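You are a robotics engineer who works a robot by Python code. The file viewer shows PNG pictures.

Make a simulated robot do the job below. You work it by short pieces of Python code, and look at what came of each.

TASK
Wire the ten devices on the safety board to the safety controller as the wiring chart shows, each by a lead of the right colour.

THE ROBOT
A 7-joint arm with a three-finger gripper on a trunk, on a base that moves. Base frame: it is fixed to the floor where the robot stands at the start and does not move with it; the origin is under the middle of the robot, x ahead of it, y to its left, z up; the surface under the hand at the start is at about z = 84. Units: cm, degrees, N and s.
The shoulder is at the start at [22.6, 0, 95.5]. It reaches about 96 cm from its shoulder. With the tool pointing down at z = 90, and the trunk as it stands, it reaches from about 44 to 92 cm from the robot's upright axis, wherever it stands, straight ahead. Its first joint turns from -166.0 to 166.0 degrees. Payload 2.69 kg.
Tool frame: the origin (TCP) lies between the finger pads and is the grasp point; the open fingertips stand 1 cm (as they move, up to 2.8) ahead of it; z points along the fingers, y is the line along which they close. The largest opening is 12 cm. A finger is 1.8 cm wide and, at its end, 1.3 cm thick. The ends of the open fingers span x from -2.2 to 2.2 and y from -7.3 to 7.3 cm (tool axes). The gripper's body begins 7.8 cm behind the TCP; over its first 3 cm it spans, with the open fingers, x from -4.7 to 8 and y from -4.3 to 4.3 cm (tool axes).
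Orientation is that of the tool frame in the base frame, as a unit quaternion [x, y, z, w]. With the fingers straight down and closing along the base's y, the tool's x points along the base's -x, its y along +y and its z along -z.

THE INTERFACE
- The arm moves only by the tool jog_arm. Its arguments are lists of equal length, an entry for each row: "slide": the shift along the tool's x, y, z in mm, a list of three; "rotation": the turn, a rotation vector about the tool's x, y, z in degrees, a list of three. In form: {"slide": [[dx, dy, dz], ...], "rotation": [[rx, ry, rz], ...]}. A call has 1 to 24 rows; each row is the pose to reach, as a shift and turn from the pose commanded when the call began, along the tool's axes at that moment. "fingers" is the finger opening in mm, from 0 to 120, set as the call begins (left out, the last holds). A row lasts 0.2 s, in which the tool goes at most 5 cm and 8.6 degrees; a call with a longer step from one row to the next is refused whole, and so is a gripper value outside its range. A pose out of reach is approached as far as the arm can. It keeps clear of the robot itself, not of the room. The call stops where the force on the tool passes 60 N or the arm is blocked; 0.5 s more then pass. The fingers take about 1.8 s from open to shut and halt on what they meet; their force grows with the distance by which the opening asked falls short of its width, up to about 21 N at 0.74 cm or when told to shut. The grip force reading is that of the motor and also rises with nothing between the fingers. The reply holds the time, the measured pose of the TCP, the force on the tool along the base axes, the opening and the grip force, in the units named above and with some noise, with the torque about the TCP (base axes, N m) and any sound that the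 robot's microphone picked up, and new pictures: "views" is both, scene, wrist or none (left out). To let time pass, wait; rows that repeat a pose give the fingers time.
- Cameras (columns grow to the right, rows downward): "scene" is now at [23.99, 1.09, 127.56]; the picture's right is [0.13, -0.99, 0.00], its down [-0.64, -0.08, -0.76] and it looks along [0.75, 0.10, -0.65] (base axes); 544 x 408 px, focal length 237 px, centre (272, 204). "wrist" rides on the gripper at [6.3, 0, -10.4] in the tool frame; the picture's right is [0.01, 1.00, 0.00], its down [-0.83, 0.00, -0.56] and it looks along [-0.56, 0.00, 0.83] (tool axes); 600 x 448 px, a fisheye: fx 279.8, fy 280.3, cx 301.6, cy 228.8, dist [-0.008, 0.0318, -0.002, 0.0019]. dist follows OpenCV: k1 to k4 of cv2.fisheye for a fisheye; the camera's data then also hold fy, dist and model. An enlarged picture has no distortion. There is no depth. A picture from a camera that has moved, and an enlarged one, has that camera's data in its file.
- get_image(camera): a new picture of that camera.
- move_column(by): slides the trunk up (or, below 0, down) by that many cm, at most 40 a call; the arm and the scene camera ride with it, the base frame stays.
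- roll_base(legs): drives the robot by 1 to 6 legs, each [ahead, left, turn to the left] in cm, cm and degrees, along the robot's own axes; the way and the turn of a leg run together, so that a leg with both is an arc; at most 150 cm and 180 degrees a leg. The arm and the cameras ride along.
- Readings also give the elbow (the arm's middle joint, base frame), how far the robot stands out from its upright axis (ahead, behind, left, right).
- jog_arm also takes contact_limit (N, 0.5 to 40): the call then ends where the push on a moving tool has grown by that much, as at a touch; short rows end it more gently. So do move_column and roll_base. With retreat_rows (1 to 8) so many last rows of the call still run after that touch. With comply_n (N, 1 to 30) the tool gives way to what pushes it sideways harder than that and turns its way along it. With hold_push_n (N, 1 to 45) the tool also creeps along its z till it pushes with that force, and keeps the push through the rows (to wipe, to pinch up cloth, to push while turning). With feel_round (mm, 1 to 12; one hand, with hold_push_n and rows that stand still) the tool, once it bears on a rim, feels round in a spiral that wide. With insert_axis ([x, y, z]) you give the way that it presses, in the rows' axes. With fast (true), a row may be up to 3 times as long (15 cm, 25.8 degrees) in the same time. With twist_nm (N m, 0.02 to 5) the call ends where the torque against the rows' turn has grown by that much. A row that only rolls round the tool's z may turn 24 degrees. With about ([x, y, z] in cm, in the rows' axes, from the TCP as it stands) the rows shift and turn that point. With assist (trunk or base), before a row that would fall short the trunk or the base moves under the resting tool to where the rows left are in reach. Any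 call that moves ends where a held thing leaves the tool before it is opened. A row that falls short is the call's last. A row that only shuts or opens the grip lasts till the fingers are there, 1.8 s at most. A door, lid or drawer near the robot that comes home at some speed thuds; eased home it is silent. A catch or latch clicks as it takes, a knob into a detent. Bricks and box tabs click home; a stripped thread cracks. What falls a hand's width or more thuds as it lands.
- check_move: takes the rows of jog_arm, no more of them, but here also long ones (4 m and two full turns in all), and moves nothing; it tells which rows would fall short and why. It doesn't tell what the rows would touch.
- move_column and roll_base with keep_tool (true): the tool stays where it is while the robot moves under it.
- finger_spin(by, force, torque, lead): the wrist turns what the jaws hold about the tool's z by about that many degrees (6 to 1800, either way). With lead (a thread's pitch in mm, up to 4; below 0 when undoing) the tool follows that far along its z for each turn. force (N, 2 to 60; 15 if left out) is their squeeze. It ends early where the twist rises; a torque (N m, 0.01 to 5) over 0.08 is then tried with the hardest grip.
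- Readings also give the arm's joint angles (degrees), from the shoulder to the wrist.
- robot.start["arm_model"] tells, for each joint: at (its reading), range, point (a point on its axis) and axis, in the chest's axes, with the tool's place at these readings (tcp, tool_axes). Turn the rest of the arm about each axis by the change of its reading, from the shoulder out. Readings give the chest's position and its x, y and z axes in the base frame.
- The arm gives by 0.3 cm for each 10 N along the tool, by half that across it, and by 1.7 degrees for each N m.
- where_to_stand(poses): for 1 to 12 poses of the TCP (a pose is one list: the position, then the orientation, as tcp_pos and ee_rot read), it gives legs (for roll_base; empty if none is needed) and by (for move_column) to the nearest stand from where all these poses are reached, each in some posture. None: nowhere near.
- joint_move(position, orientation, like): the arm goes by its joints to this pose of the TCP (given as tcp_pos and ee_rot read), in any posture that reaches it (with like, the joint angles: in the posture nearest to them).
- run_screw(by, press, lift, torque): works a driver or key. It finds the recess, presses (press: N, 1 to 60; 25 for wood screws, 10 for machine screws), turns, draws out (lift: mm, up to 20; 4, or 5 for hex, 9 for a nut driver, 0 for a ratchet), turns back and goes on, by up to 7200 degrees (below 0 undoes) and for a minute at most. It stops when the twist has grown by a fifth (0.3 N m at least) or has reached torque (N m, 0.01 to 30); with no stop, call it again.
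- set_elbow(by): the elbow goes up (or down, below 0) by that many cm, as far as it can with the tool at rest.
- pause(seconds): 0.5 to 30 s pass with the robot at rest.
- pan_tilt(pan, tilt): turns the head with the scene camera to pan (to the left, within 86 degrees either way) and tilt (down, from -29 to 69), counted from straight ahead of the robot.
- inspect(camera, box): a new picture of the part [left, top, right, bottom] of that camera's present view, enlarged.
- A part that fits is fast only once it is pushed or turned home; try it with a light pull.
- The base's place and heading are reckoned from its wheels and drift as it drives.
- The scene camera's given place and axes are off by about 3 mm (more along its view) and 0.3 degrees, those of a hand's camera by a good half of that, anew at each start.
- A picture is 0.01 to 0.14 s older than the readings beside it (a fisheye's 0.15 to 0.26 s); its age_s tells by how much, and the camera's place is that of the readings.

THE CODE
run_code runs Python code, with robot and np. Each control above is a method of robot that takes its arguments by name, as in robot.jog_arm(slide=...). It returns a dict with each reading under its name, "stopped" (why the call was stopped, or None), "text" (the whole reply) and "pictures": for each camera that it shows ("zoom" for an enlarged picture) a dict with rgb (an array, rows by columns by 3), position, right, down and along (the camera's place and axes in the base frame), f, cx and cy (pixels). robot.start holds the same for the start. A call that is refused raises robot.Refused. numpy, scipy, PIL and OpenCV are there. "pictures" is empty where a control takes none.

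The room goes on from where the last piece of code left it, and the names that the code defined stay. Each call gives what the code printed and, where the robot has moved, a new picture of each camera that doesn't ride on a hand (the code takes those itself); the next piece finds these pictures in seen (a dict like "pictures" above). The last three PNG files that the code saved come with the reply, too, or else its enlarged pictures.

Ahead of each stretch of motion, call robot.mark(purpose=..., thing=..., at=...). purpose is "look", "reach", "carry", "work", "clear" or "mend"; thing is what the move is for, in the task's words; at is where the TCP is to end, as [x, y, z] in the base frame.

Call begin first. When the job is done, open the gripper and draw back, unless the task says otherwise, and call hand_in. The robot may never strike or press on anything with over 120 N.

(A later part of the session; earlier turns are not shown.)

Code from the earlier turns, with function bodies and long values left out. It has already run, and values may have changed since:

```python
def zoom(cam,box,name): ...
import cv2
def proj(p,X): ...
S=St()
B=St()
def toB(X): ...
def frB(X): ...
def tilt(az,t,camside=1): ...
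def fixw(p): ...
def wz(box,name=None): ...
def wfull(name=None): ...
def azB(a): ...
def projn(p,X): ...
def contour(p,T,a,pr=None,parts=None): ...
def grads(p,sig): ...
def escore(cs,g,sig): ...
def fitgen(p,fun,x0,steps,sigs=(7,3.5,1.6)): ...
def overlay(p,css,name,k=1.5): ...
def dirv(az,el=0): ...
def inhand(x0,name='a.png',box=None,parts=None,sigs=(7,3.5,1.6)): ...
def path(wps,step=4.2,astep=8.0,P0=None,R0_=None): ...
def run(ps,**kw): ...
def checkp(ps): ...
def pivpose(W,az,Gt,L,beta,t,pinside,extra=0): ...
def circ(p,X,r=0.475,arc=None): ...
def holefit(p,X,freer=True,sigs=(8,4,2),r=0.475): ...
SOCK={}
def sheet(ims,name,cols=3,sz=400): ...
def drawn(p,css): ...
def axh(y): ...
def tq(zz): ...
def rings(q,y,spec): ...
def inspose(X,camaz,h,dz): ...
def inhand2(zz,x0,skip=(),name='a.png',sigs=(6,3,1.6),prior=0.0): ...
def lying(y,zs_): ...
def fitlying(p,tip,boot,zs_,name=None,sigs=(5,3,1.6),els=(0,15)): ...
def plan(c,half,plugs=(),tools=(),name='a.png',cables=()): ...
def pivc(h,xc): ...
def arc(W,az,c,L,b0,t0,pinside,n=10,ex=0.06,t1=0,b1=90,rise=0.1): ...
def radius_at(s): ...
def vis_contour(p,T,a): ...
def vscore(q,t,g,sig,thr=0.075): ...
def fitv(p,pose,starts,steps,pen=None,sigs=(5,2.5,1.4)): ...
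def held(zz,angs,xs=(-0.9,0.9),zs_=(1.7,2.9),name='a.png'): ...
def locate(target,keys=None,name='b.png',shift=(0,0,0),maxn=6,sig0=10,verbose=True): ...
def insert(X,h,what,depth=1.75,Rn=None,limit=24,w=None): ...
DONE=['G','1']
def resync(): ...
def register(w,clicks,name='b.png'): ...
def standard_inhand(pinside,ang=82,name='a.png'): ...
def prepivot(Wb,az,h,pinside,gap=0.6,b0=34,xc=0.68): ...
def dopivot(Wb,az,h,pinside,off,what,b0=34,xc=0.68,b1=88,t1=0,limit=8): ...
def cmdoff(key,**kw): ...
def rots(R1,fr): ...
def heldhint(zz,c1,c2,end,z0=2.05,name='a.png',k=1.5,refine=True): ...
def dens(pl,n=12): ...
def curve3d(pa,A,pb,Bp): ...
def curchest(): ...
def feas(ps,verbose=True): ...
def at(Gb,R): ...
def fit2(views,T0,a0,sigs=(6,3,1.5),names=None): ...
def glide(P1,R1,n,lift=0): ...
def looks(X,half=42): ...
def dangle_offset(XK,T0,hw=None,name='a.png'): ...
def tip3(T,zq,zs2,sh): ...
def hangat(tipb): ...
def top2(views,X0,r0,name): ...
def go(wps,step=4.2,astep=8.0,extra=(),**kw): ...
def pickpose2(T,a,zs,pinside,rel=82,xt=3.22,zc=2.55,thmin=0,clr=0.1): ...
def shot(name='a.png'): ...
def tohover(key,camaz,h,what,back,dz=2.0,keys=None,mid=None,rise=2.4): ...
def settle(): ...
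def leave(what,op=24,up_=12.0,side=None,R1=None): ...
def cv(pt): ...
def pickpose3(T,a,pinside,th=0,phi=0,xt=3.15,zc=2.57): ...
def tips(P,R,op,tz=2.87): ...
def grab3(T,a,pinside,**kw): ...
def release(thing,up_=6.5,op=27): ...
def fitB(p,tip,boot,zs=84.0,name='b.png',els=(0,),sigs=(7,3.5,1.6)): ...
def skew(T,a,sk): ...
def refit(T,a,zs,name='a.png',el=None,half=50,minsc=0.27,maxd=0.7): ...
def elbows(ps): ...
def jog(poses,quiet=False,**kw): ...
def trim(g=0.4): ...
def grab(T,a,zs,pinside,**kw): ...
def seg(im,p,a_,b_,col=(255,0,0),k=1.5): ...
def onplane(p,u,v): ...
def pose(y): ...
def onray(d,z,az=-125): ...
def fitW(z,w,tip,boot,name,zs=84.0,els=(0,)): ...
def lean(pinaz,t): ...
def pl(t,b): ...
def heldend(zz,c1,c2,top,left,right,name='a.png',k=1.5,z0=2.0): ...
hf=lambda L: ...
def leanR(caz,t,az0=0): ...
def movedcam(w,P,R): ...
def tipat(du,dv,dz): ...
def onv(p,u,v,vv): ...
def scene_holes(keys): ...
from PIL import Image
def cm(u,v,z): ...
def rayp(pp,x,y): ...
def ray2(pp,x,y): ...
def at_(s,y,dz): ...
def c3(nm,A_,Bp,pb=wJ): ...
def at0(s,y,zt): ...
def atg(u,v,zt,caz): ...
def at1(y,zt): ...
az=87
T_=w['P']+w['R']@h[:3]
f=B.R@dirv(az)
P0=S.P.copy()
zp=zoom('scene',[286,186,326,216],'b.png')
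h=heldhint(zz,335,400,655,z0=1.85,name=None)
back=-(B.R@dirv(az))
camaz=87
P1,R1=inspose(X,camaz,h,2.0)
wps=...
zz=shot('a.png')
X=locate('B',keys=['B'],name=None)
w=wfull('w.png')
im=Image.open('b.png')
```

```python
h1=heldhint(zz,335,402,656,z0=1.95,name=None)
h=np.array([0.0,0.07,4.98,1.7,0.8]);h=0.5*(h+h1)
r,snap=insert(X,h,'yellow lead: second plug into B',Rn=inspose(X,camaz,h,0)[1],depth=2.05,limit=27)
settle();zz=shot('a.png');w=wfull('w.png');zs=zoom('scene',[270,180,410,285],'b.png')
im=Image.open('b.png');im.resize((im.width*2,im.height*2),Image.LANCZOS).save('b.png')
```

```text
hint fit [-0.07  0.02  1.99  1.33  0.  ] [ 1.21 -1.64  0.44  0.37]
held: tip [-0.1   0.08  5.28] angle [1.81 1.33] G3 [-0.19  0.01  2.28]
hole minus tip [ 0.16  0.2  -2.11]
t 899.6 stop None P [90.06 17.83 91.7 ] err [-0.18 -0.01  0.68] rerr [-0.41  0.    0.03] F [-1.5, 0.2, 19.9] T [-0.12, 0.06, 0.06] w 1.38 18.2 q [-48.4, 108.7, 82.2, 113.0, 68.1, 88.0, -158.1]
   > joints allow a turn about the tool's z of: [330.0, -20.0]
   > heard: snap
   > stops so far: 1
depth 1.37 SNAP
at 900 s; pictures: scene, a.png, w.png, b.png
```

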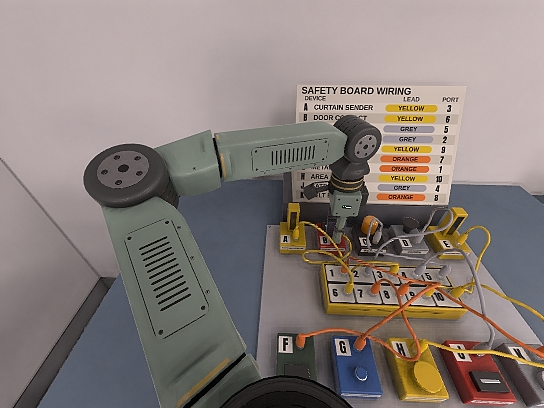

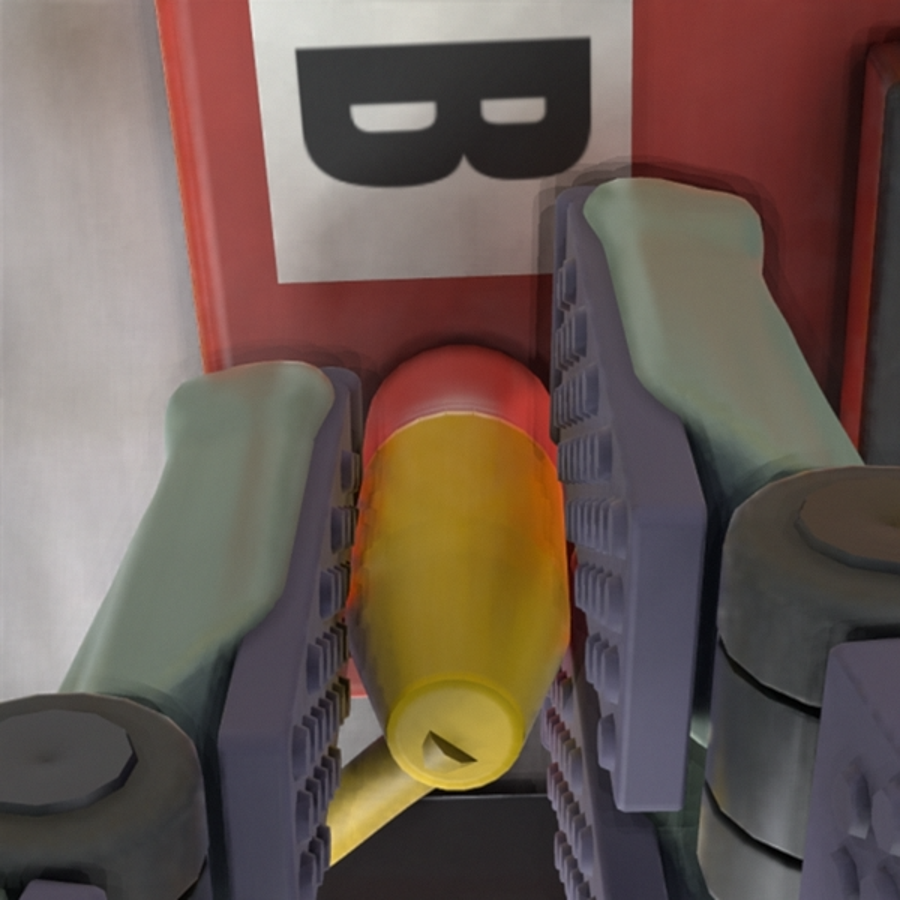

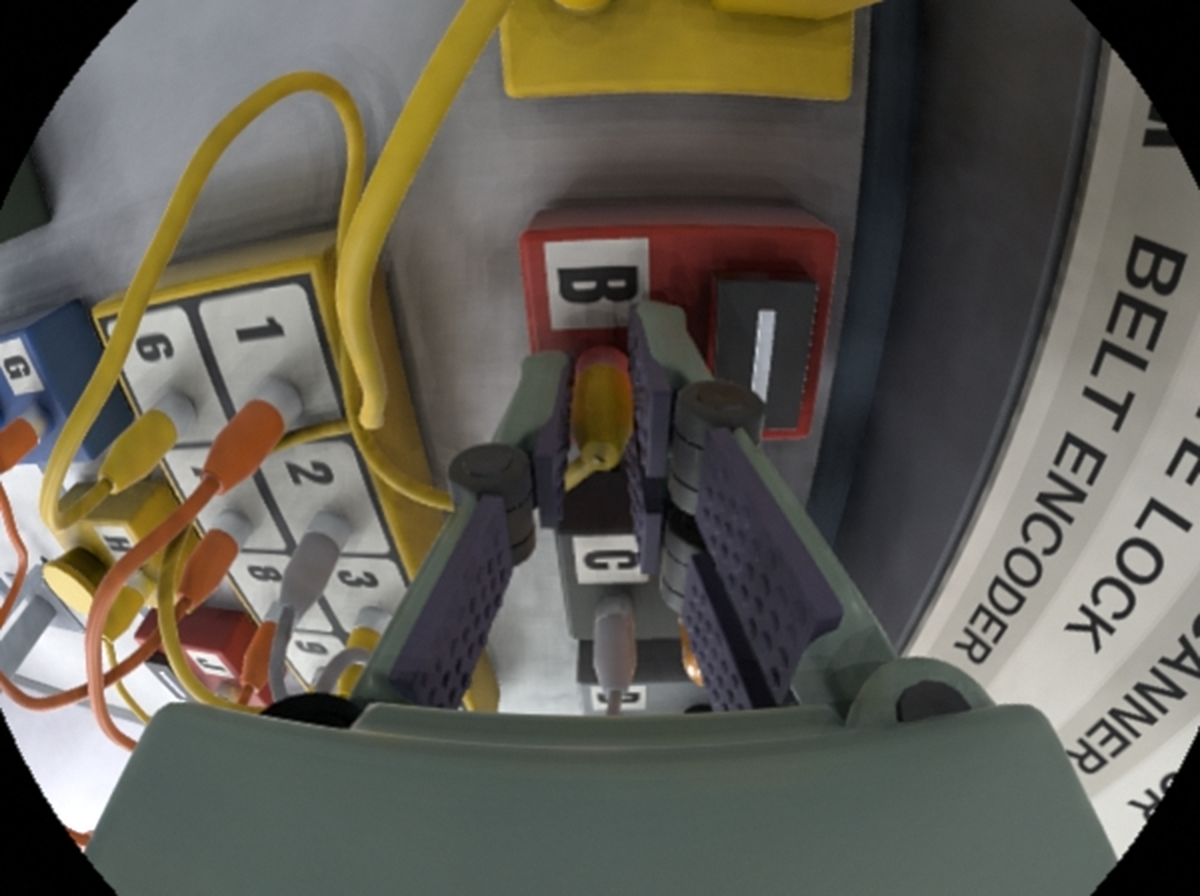

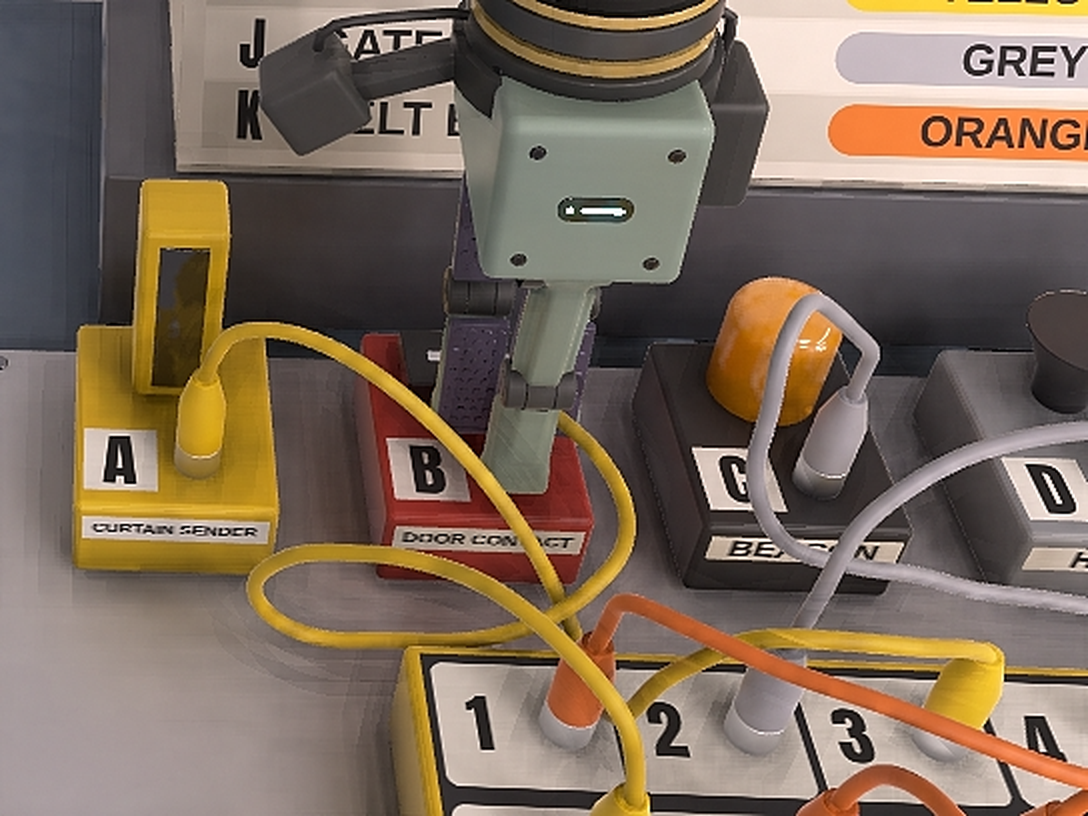

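```python
DONE.append('B')
release('yellow plug in B',10,20)
r=jog([(S.P+B.R@np.array(d),S.R) for d in ([0,0,1.5],[0,0,4],[0.3,0.2,7],[0.5,0.6,10])],contact_limit=5)
assert not r['stopped']
Pe=frB([8,34,114])
robot.mark(purpose='clear',thing='the wired board',at=Pe.tolist())
r=go([(frB([12.5,15,108]),tilt(85,0,1)),(Pe,tilt(70,0,1))],fingers=60)
settle()
p=robot.get_image(camera='scene')['pictures']['scene']
zs=zoom('scene',[255,195,544,408],'b.png')
im=Image.open('b.png');im.resize((im.width*2,im.height*2),Image.LANCZOS).save('b.png');w=wfull('w.png')
```

```text
t 905.3 stop None P [ 90.48  18.39 101.45] err [-0.36  0.05 -0.29] rerr [-0.11 -0.19  0.03] F [0.0, -0.5, 0.2] T [-0.02, -0.02, 0.0] w 2.04 0.0 q [-48.5, 114.9, 73.6, 104.7, 59.9, 96.9, -154.5]
   > joints allow a turn about the tool's z of: [330.0, -20.0]
   > stops so far: 1
Traceback (most recent call last):
  File "code389", line 7, in <module>
    r=go([(frB([12.5,15,108]),tilt(85,0,1)),(Pe,tilt(70,0,1))],fingers=60)
  File "code96", line 7, in go
    if not txt.startswith('every'): raise RuntimeError(txt)
                                    ^^^^^^^^^^^^^^^^^^^^^^^
RuntimeError: would fall short: row 8 (row 8: the arm would meet the robot's body; short by 2.1 cm and 1.0 degrees; another posture of the arm reaches the last pose; with assist the robot looks for a place from which the rows are in reach)
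at 905 s; pictures: scene
```

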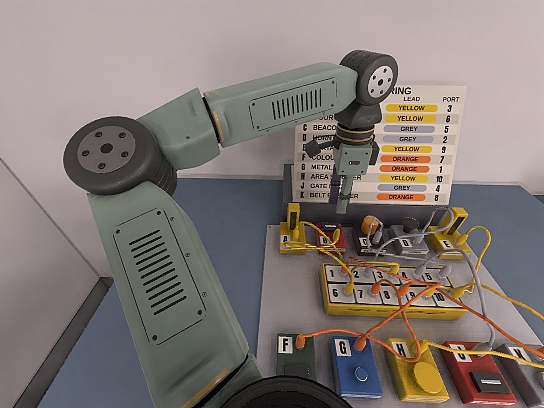

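```python
Pe=frB([14,33,110.5])
robot.mark(purpose='clear',thing='the wired board',at=Pe.tolist())
r=go([(frB([13.2,16,107]),tilt(85,0,1)),(Pe,tilt(72,0,1))],fingers=60)
settle()
zs=zoom('scene',[255,195,544,408],'b.png')
im=Image.open('b.png');im.resize((im.width*2,im.height*2),Image.LANCZOS).save('b.png');w=wfull('w.png')
```

```text
t 907.1 stop None P [ 95.55  39.45 110.44] err [-0.03  0.14 -0.06] rerr [-0.22  0.14  0.2 ] F [-0.6, 0.5, -0.8] T [-0.01, 0.01, -0.04] w 6.04 0.1 q [-70.1, 113.2, 62.0, 93.8, 62.2, 113.8, -113.2]
   > joints allow a turn about the tool's z of: [280.0, -30.0]
   > stops so far: 1
at 908 s; pictures: scene, b.png, w.png
```

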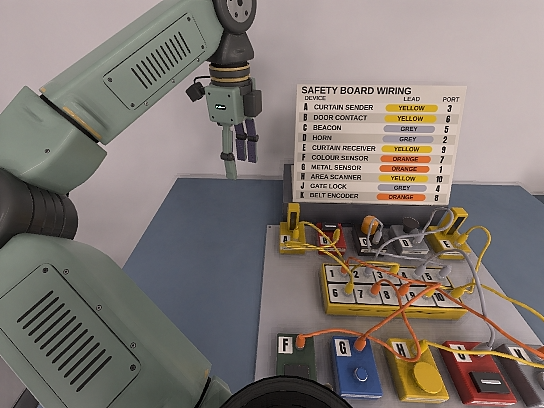

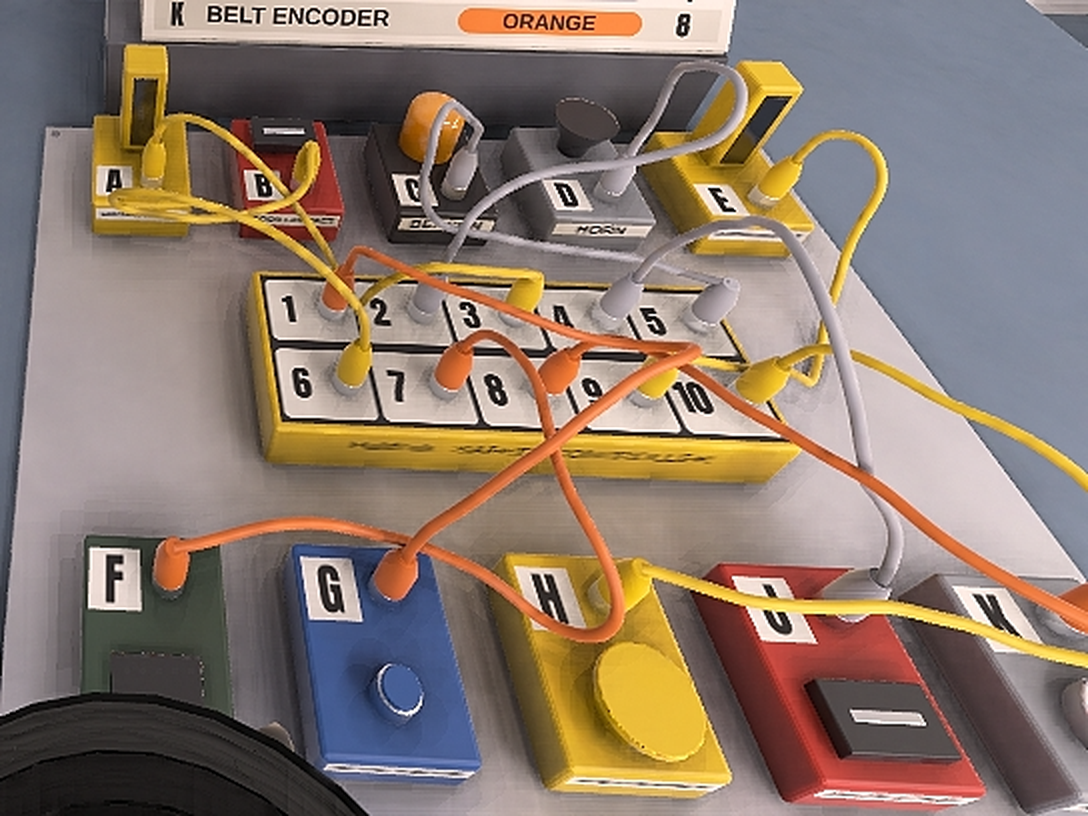

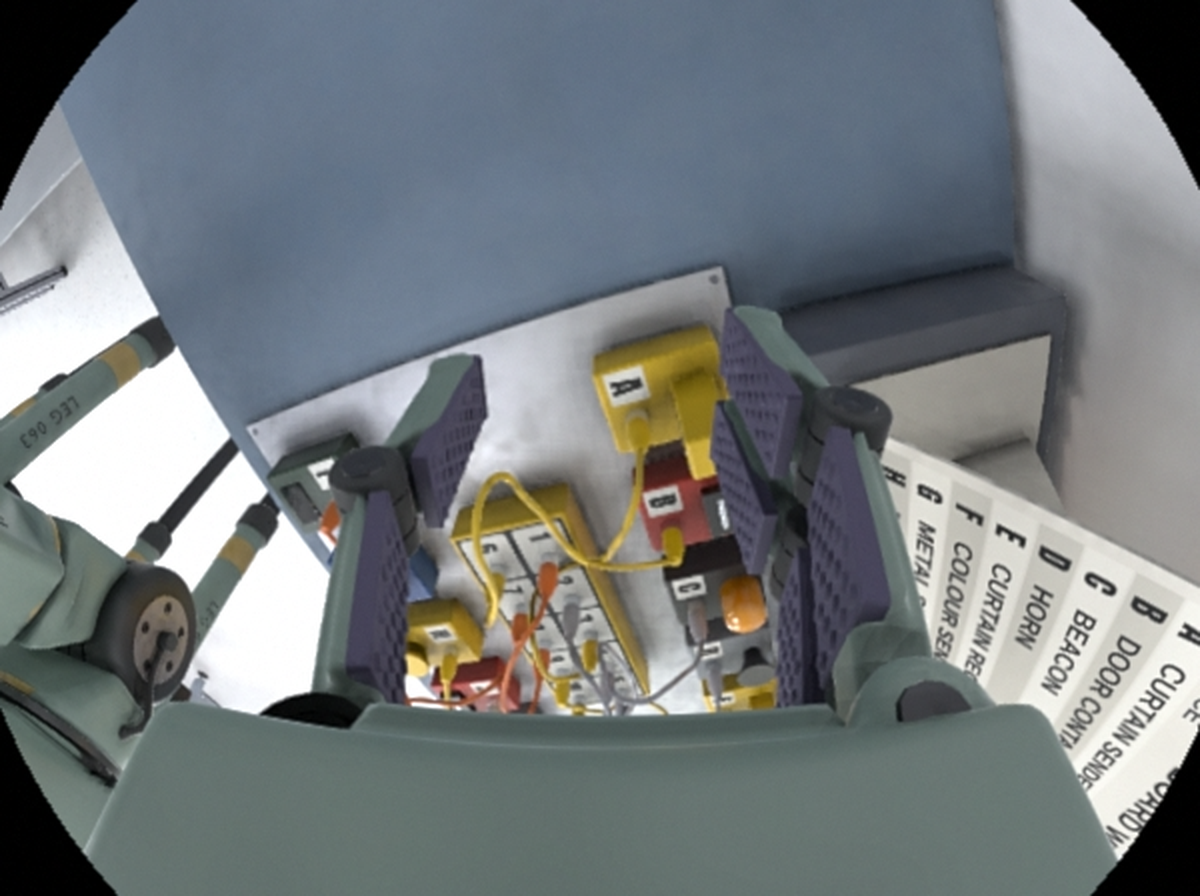

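```python
sc=robot.get_image(camera='scene')['pictures']['scene']
def tiles(keys,name,sc):
    ims=[]
    for k in keys:
        X=frB(SOCK[k]);c=proj(sc,X+[0,0,1.3]);hw=18 if k in 'FGHJK' else 14
        if not(0<c[0]<544 and 0<c[1]<408): print(k,'out of view');continue
        c=np.clip(c,[hw*4/3,hw],[544-hw*4/3,408-hw])
        z=zoom('scene',[c[0]-hw*4/3,c[1]-hw,c[0]+hw*4/3,c[1]+hw],None) if False else robot.inspect(camera='scene',box=[int(round(v)) for v in (c[0]-hw*4/3,c[1]-hw,c[0]+hw*4/3,c[1]+hw)])['pictures']['zoom']
        im=drawn(z,[{0:vis_contour(z,X-[0,0,1.1],np.array([0,0,-1.]))[0]}]);cv2.putText(im,k,(10,55),0,1.8,(255,0,0),4);ims.append(im)
    rows=[np.hstack([cv2.resize(i,(400,300)) for i in ims[j:j+3]]+[np.zeros((300,400,3),np.uint8)]*(3-len(ims[j:j+3]))) for j in range(0,len(ims),3)]
    Image.fromarray(np.vstack(rows)).save(name)
tiles([str(i) for i in range(1,11)],'a.png',sc)
tiles(list('ABCDEFGHJK'),'b.png',sc)
zoom('scene',[290,80,470,215],'w.png');print(sorted(DONE),len(set(DONE)))
```

```text
['1', '10', '2', '3', '4', '5', '6', '7', '8', '9', 'A', 'B', 'C', 'D', 'E', 'F', 'G', 'H', 'J', 'K'] 20
at 908 s; pictures: a.png, b.png, w.png
```

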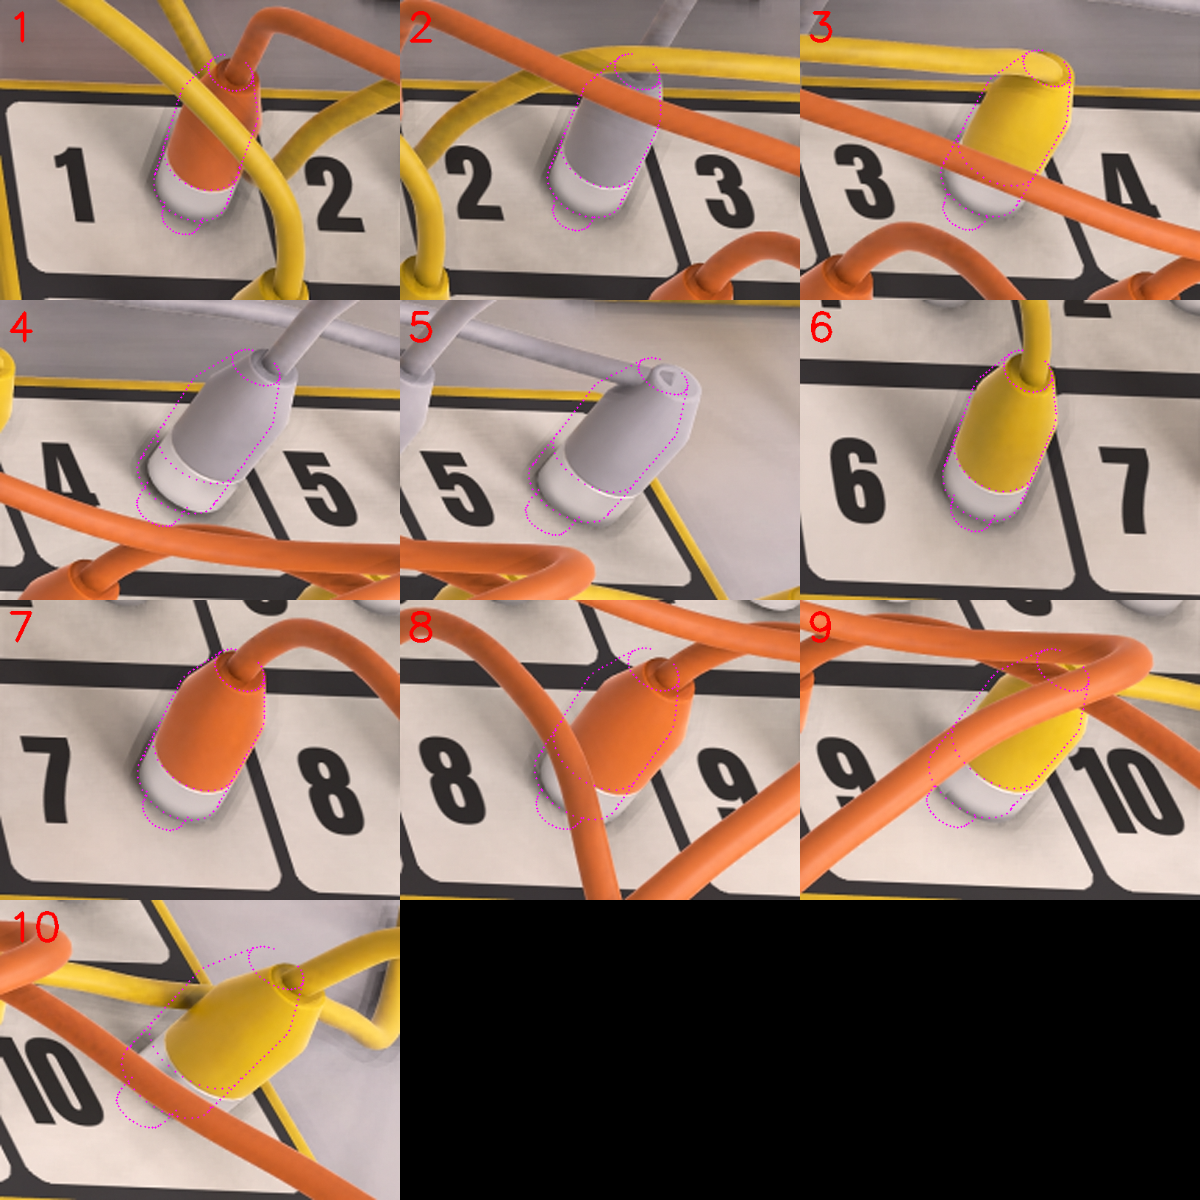

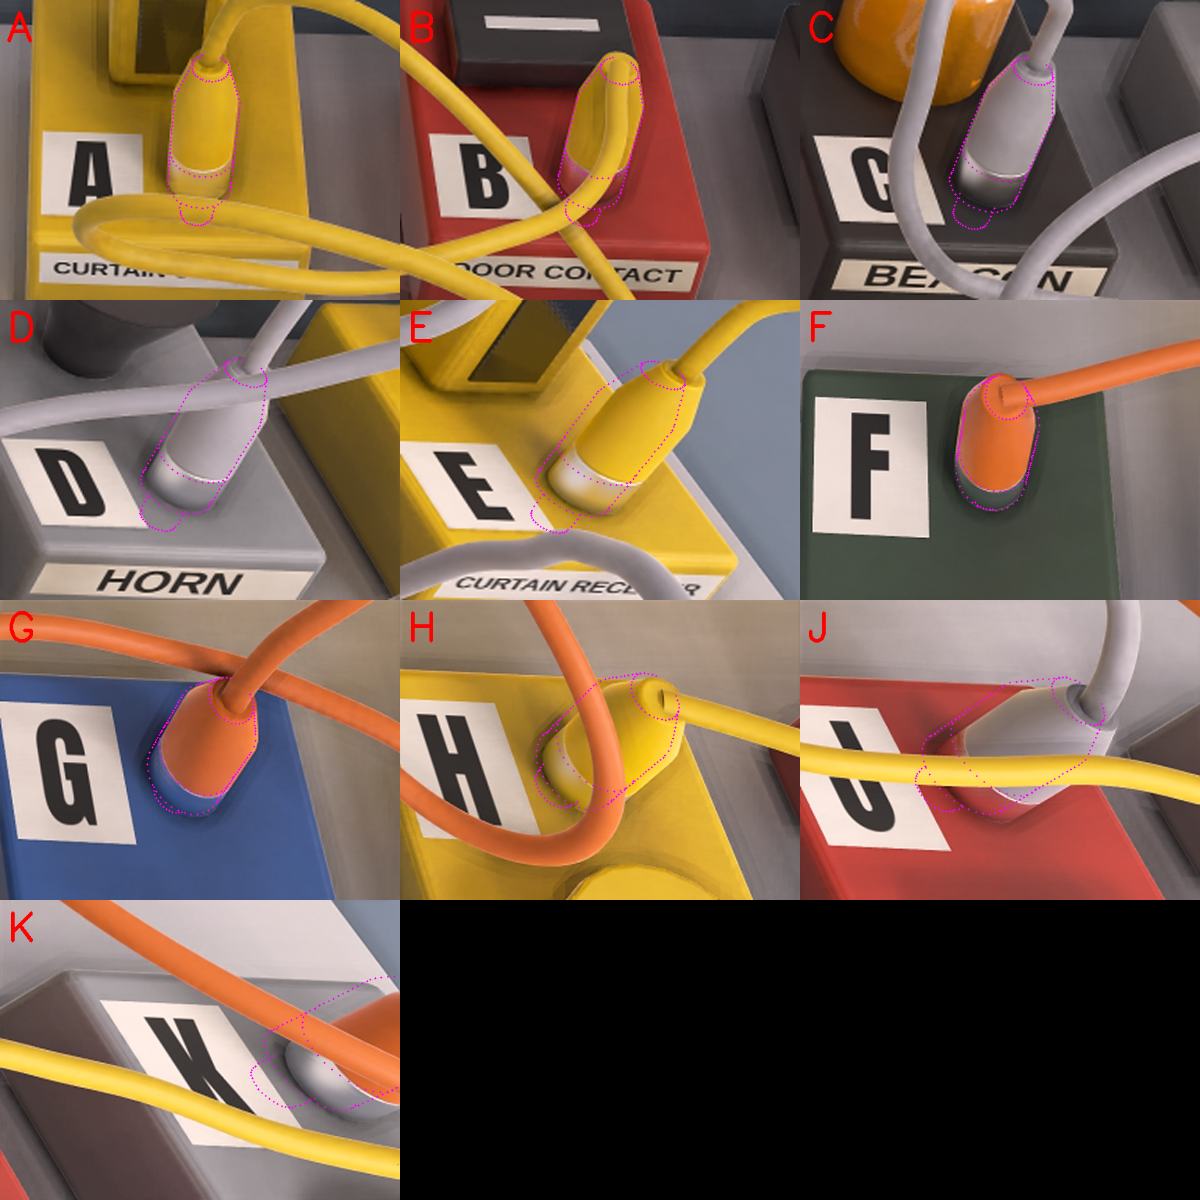

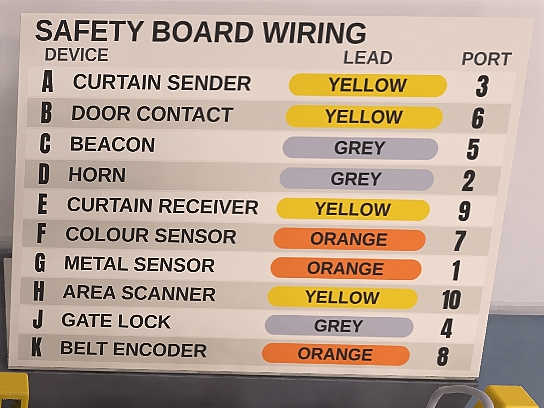

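```python
robot.mark(purpose='look',thing='plug in K and the right side of the board',at=S.P.tolist())
r=robot.pan_tilt(pan=-24,tilt=48);sc=r['pictures']['scene']
tiles(['K','J','H','10','9','8'],'a.png',sc)
c=proj(sc,frB([-3,-5,92]));print(c)
zs=zoom('scene',[max(0,c[0]-190),max(0,c[1]-140),min(544,c[0]+190),min(408,c[1]+145)],'b.png')
im=Image.open('b.png');im.resize((im.width*2,im.height*2),Image.LANCZOS).save('b.png')
```

```text
[314.3  209.41]
at 909 s; pictures: scene, a.png, b.png
```

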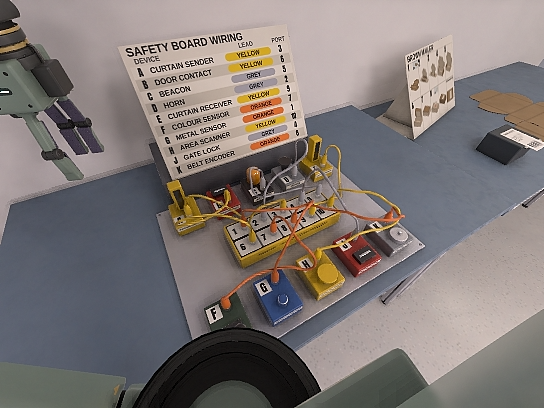

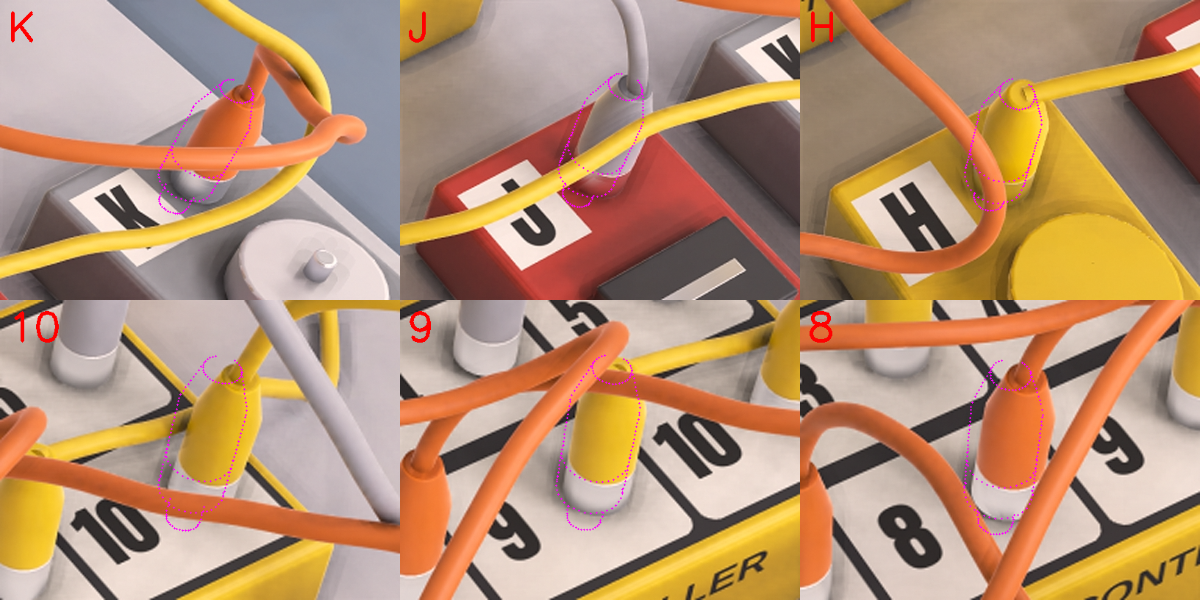

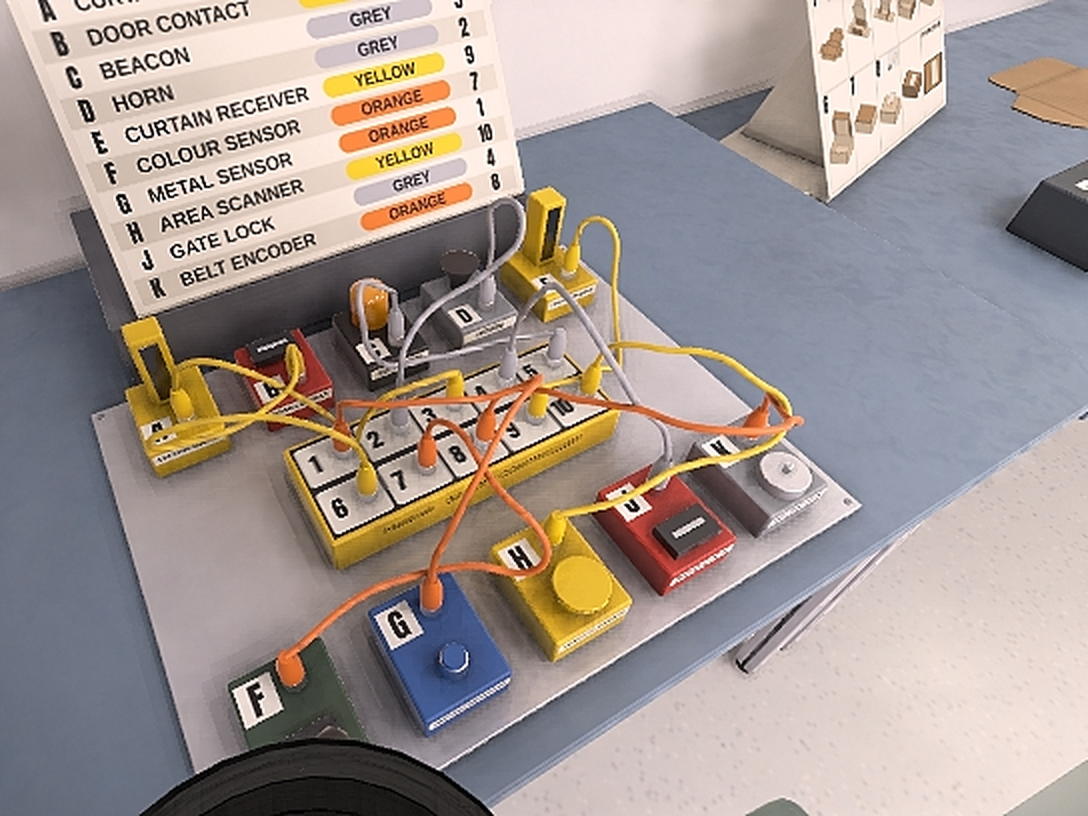

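Request:
hand_in()

```text
Handed in.
```

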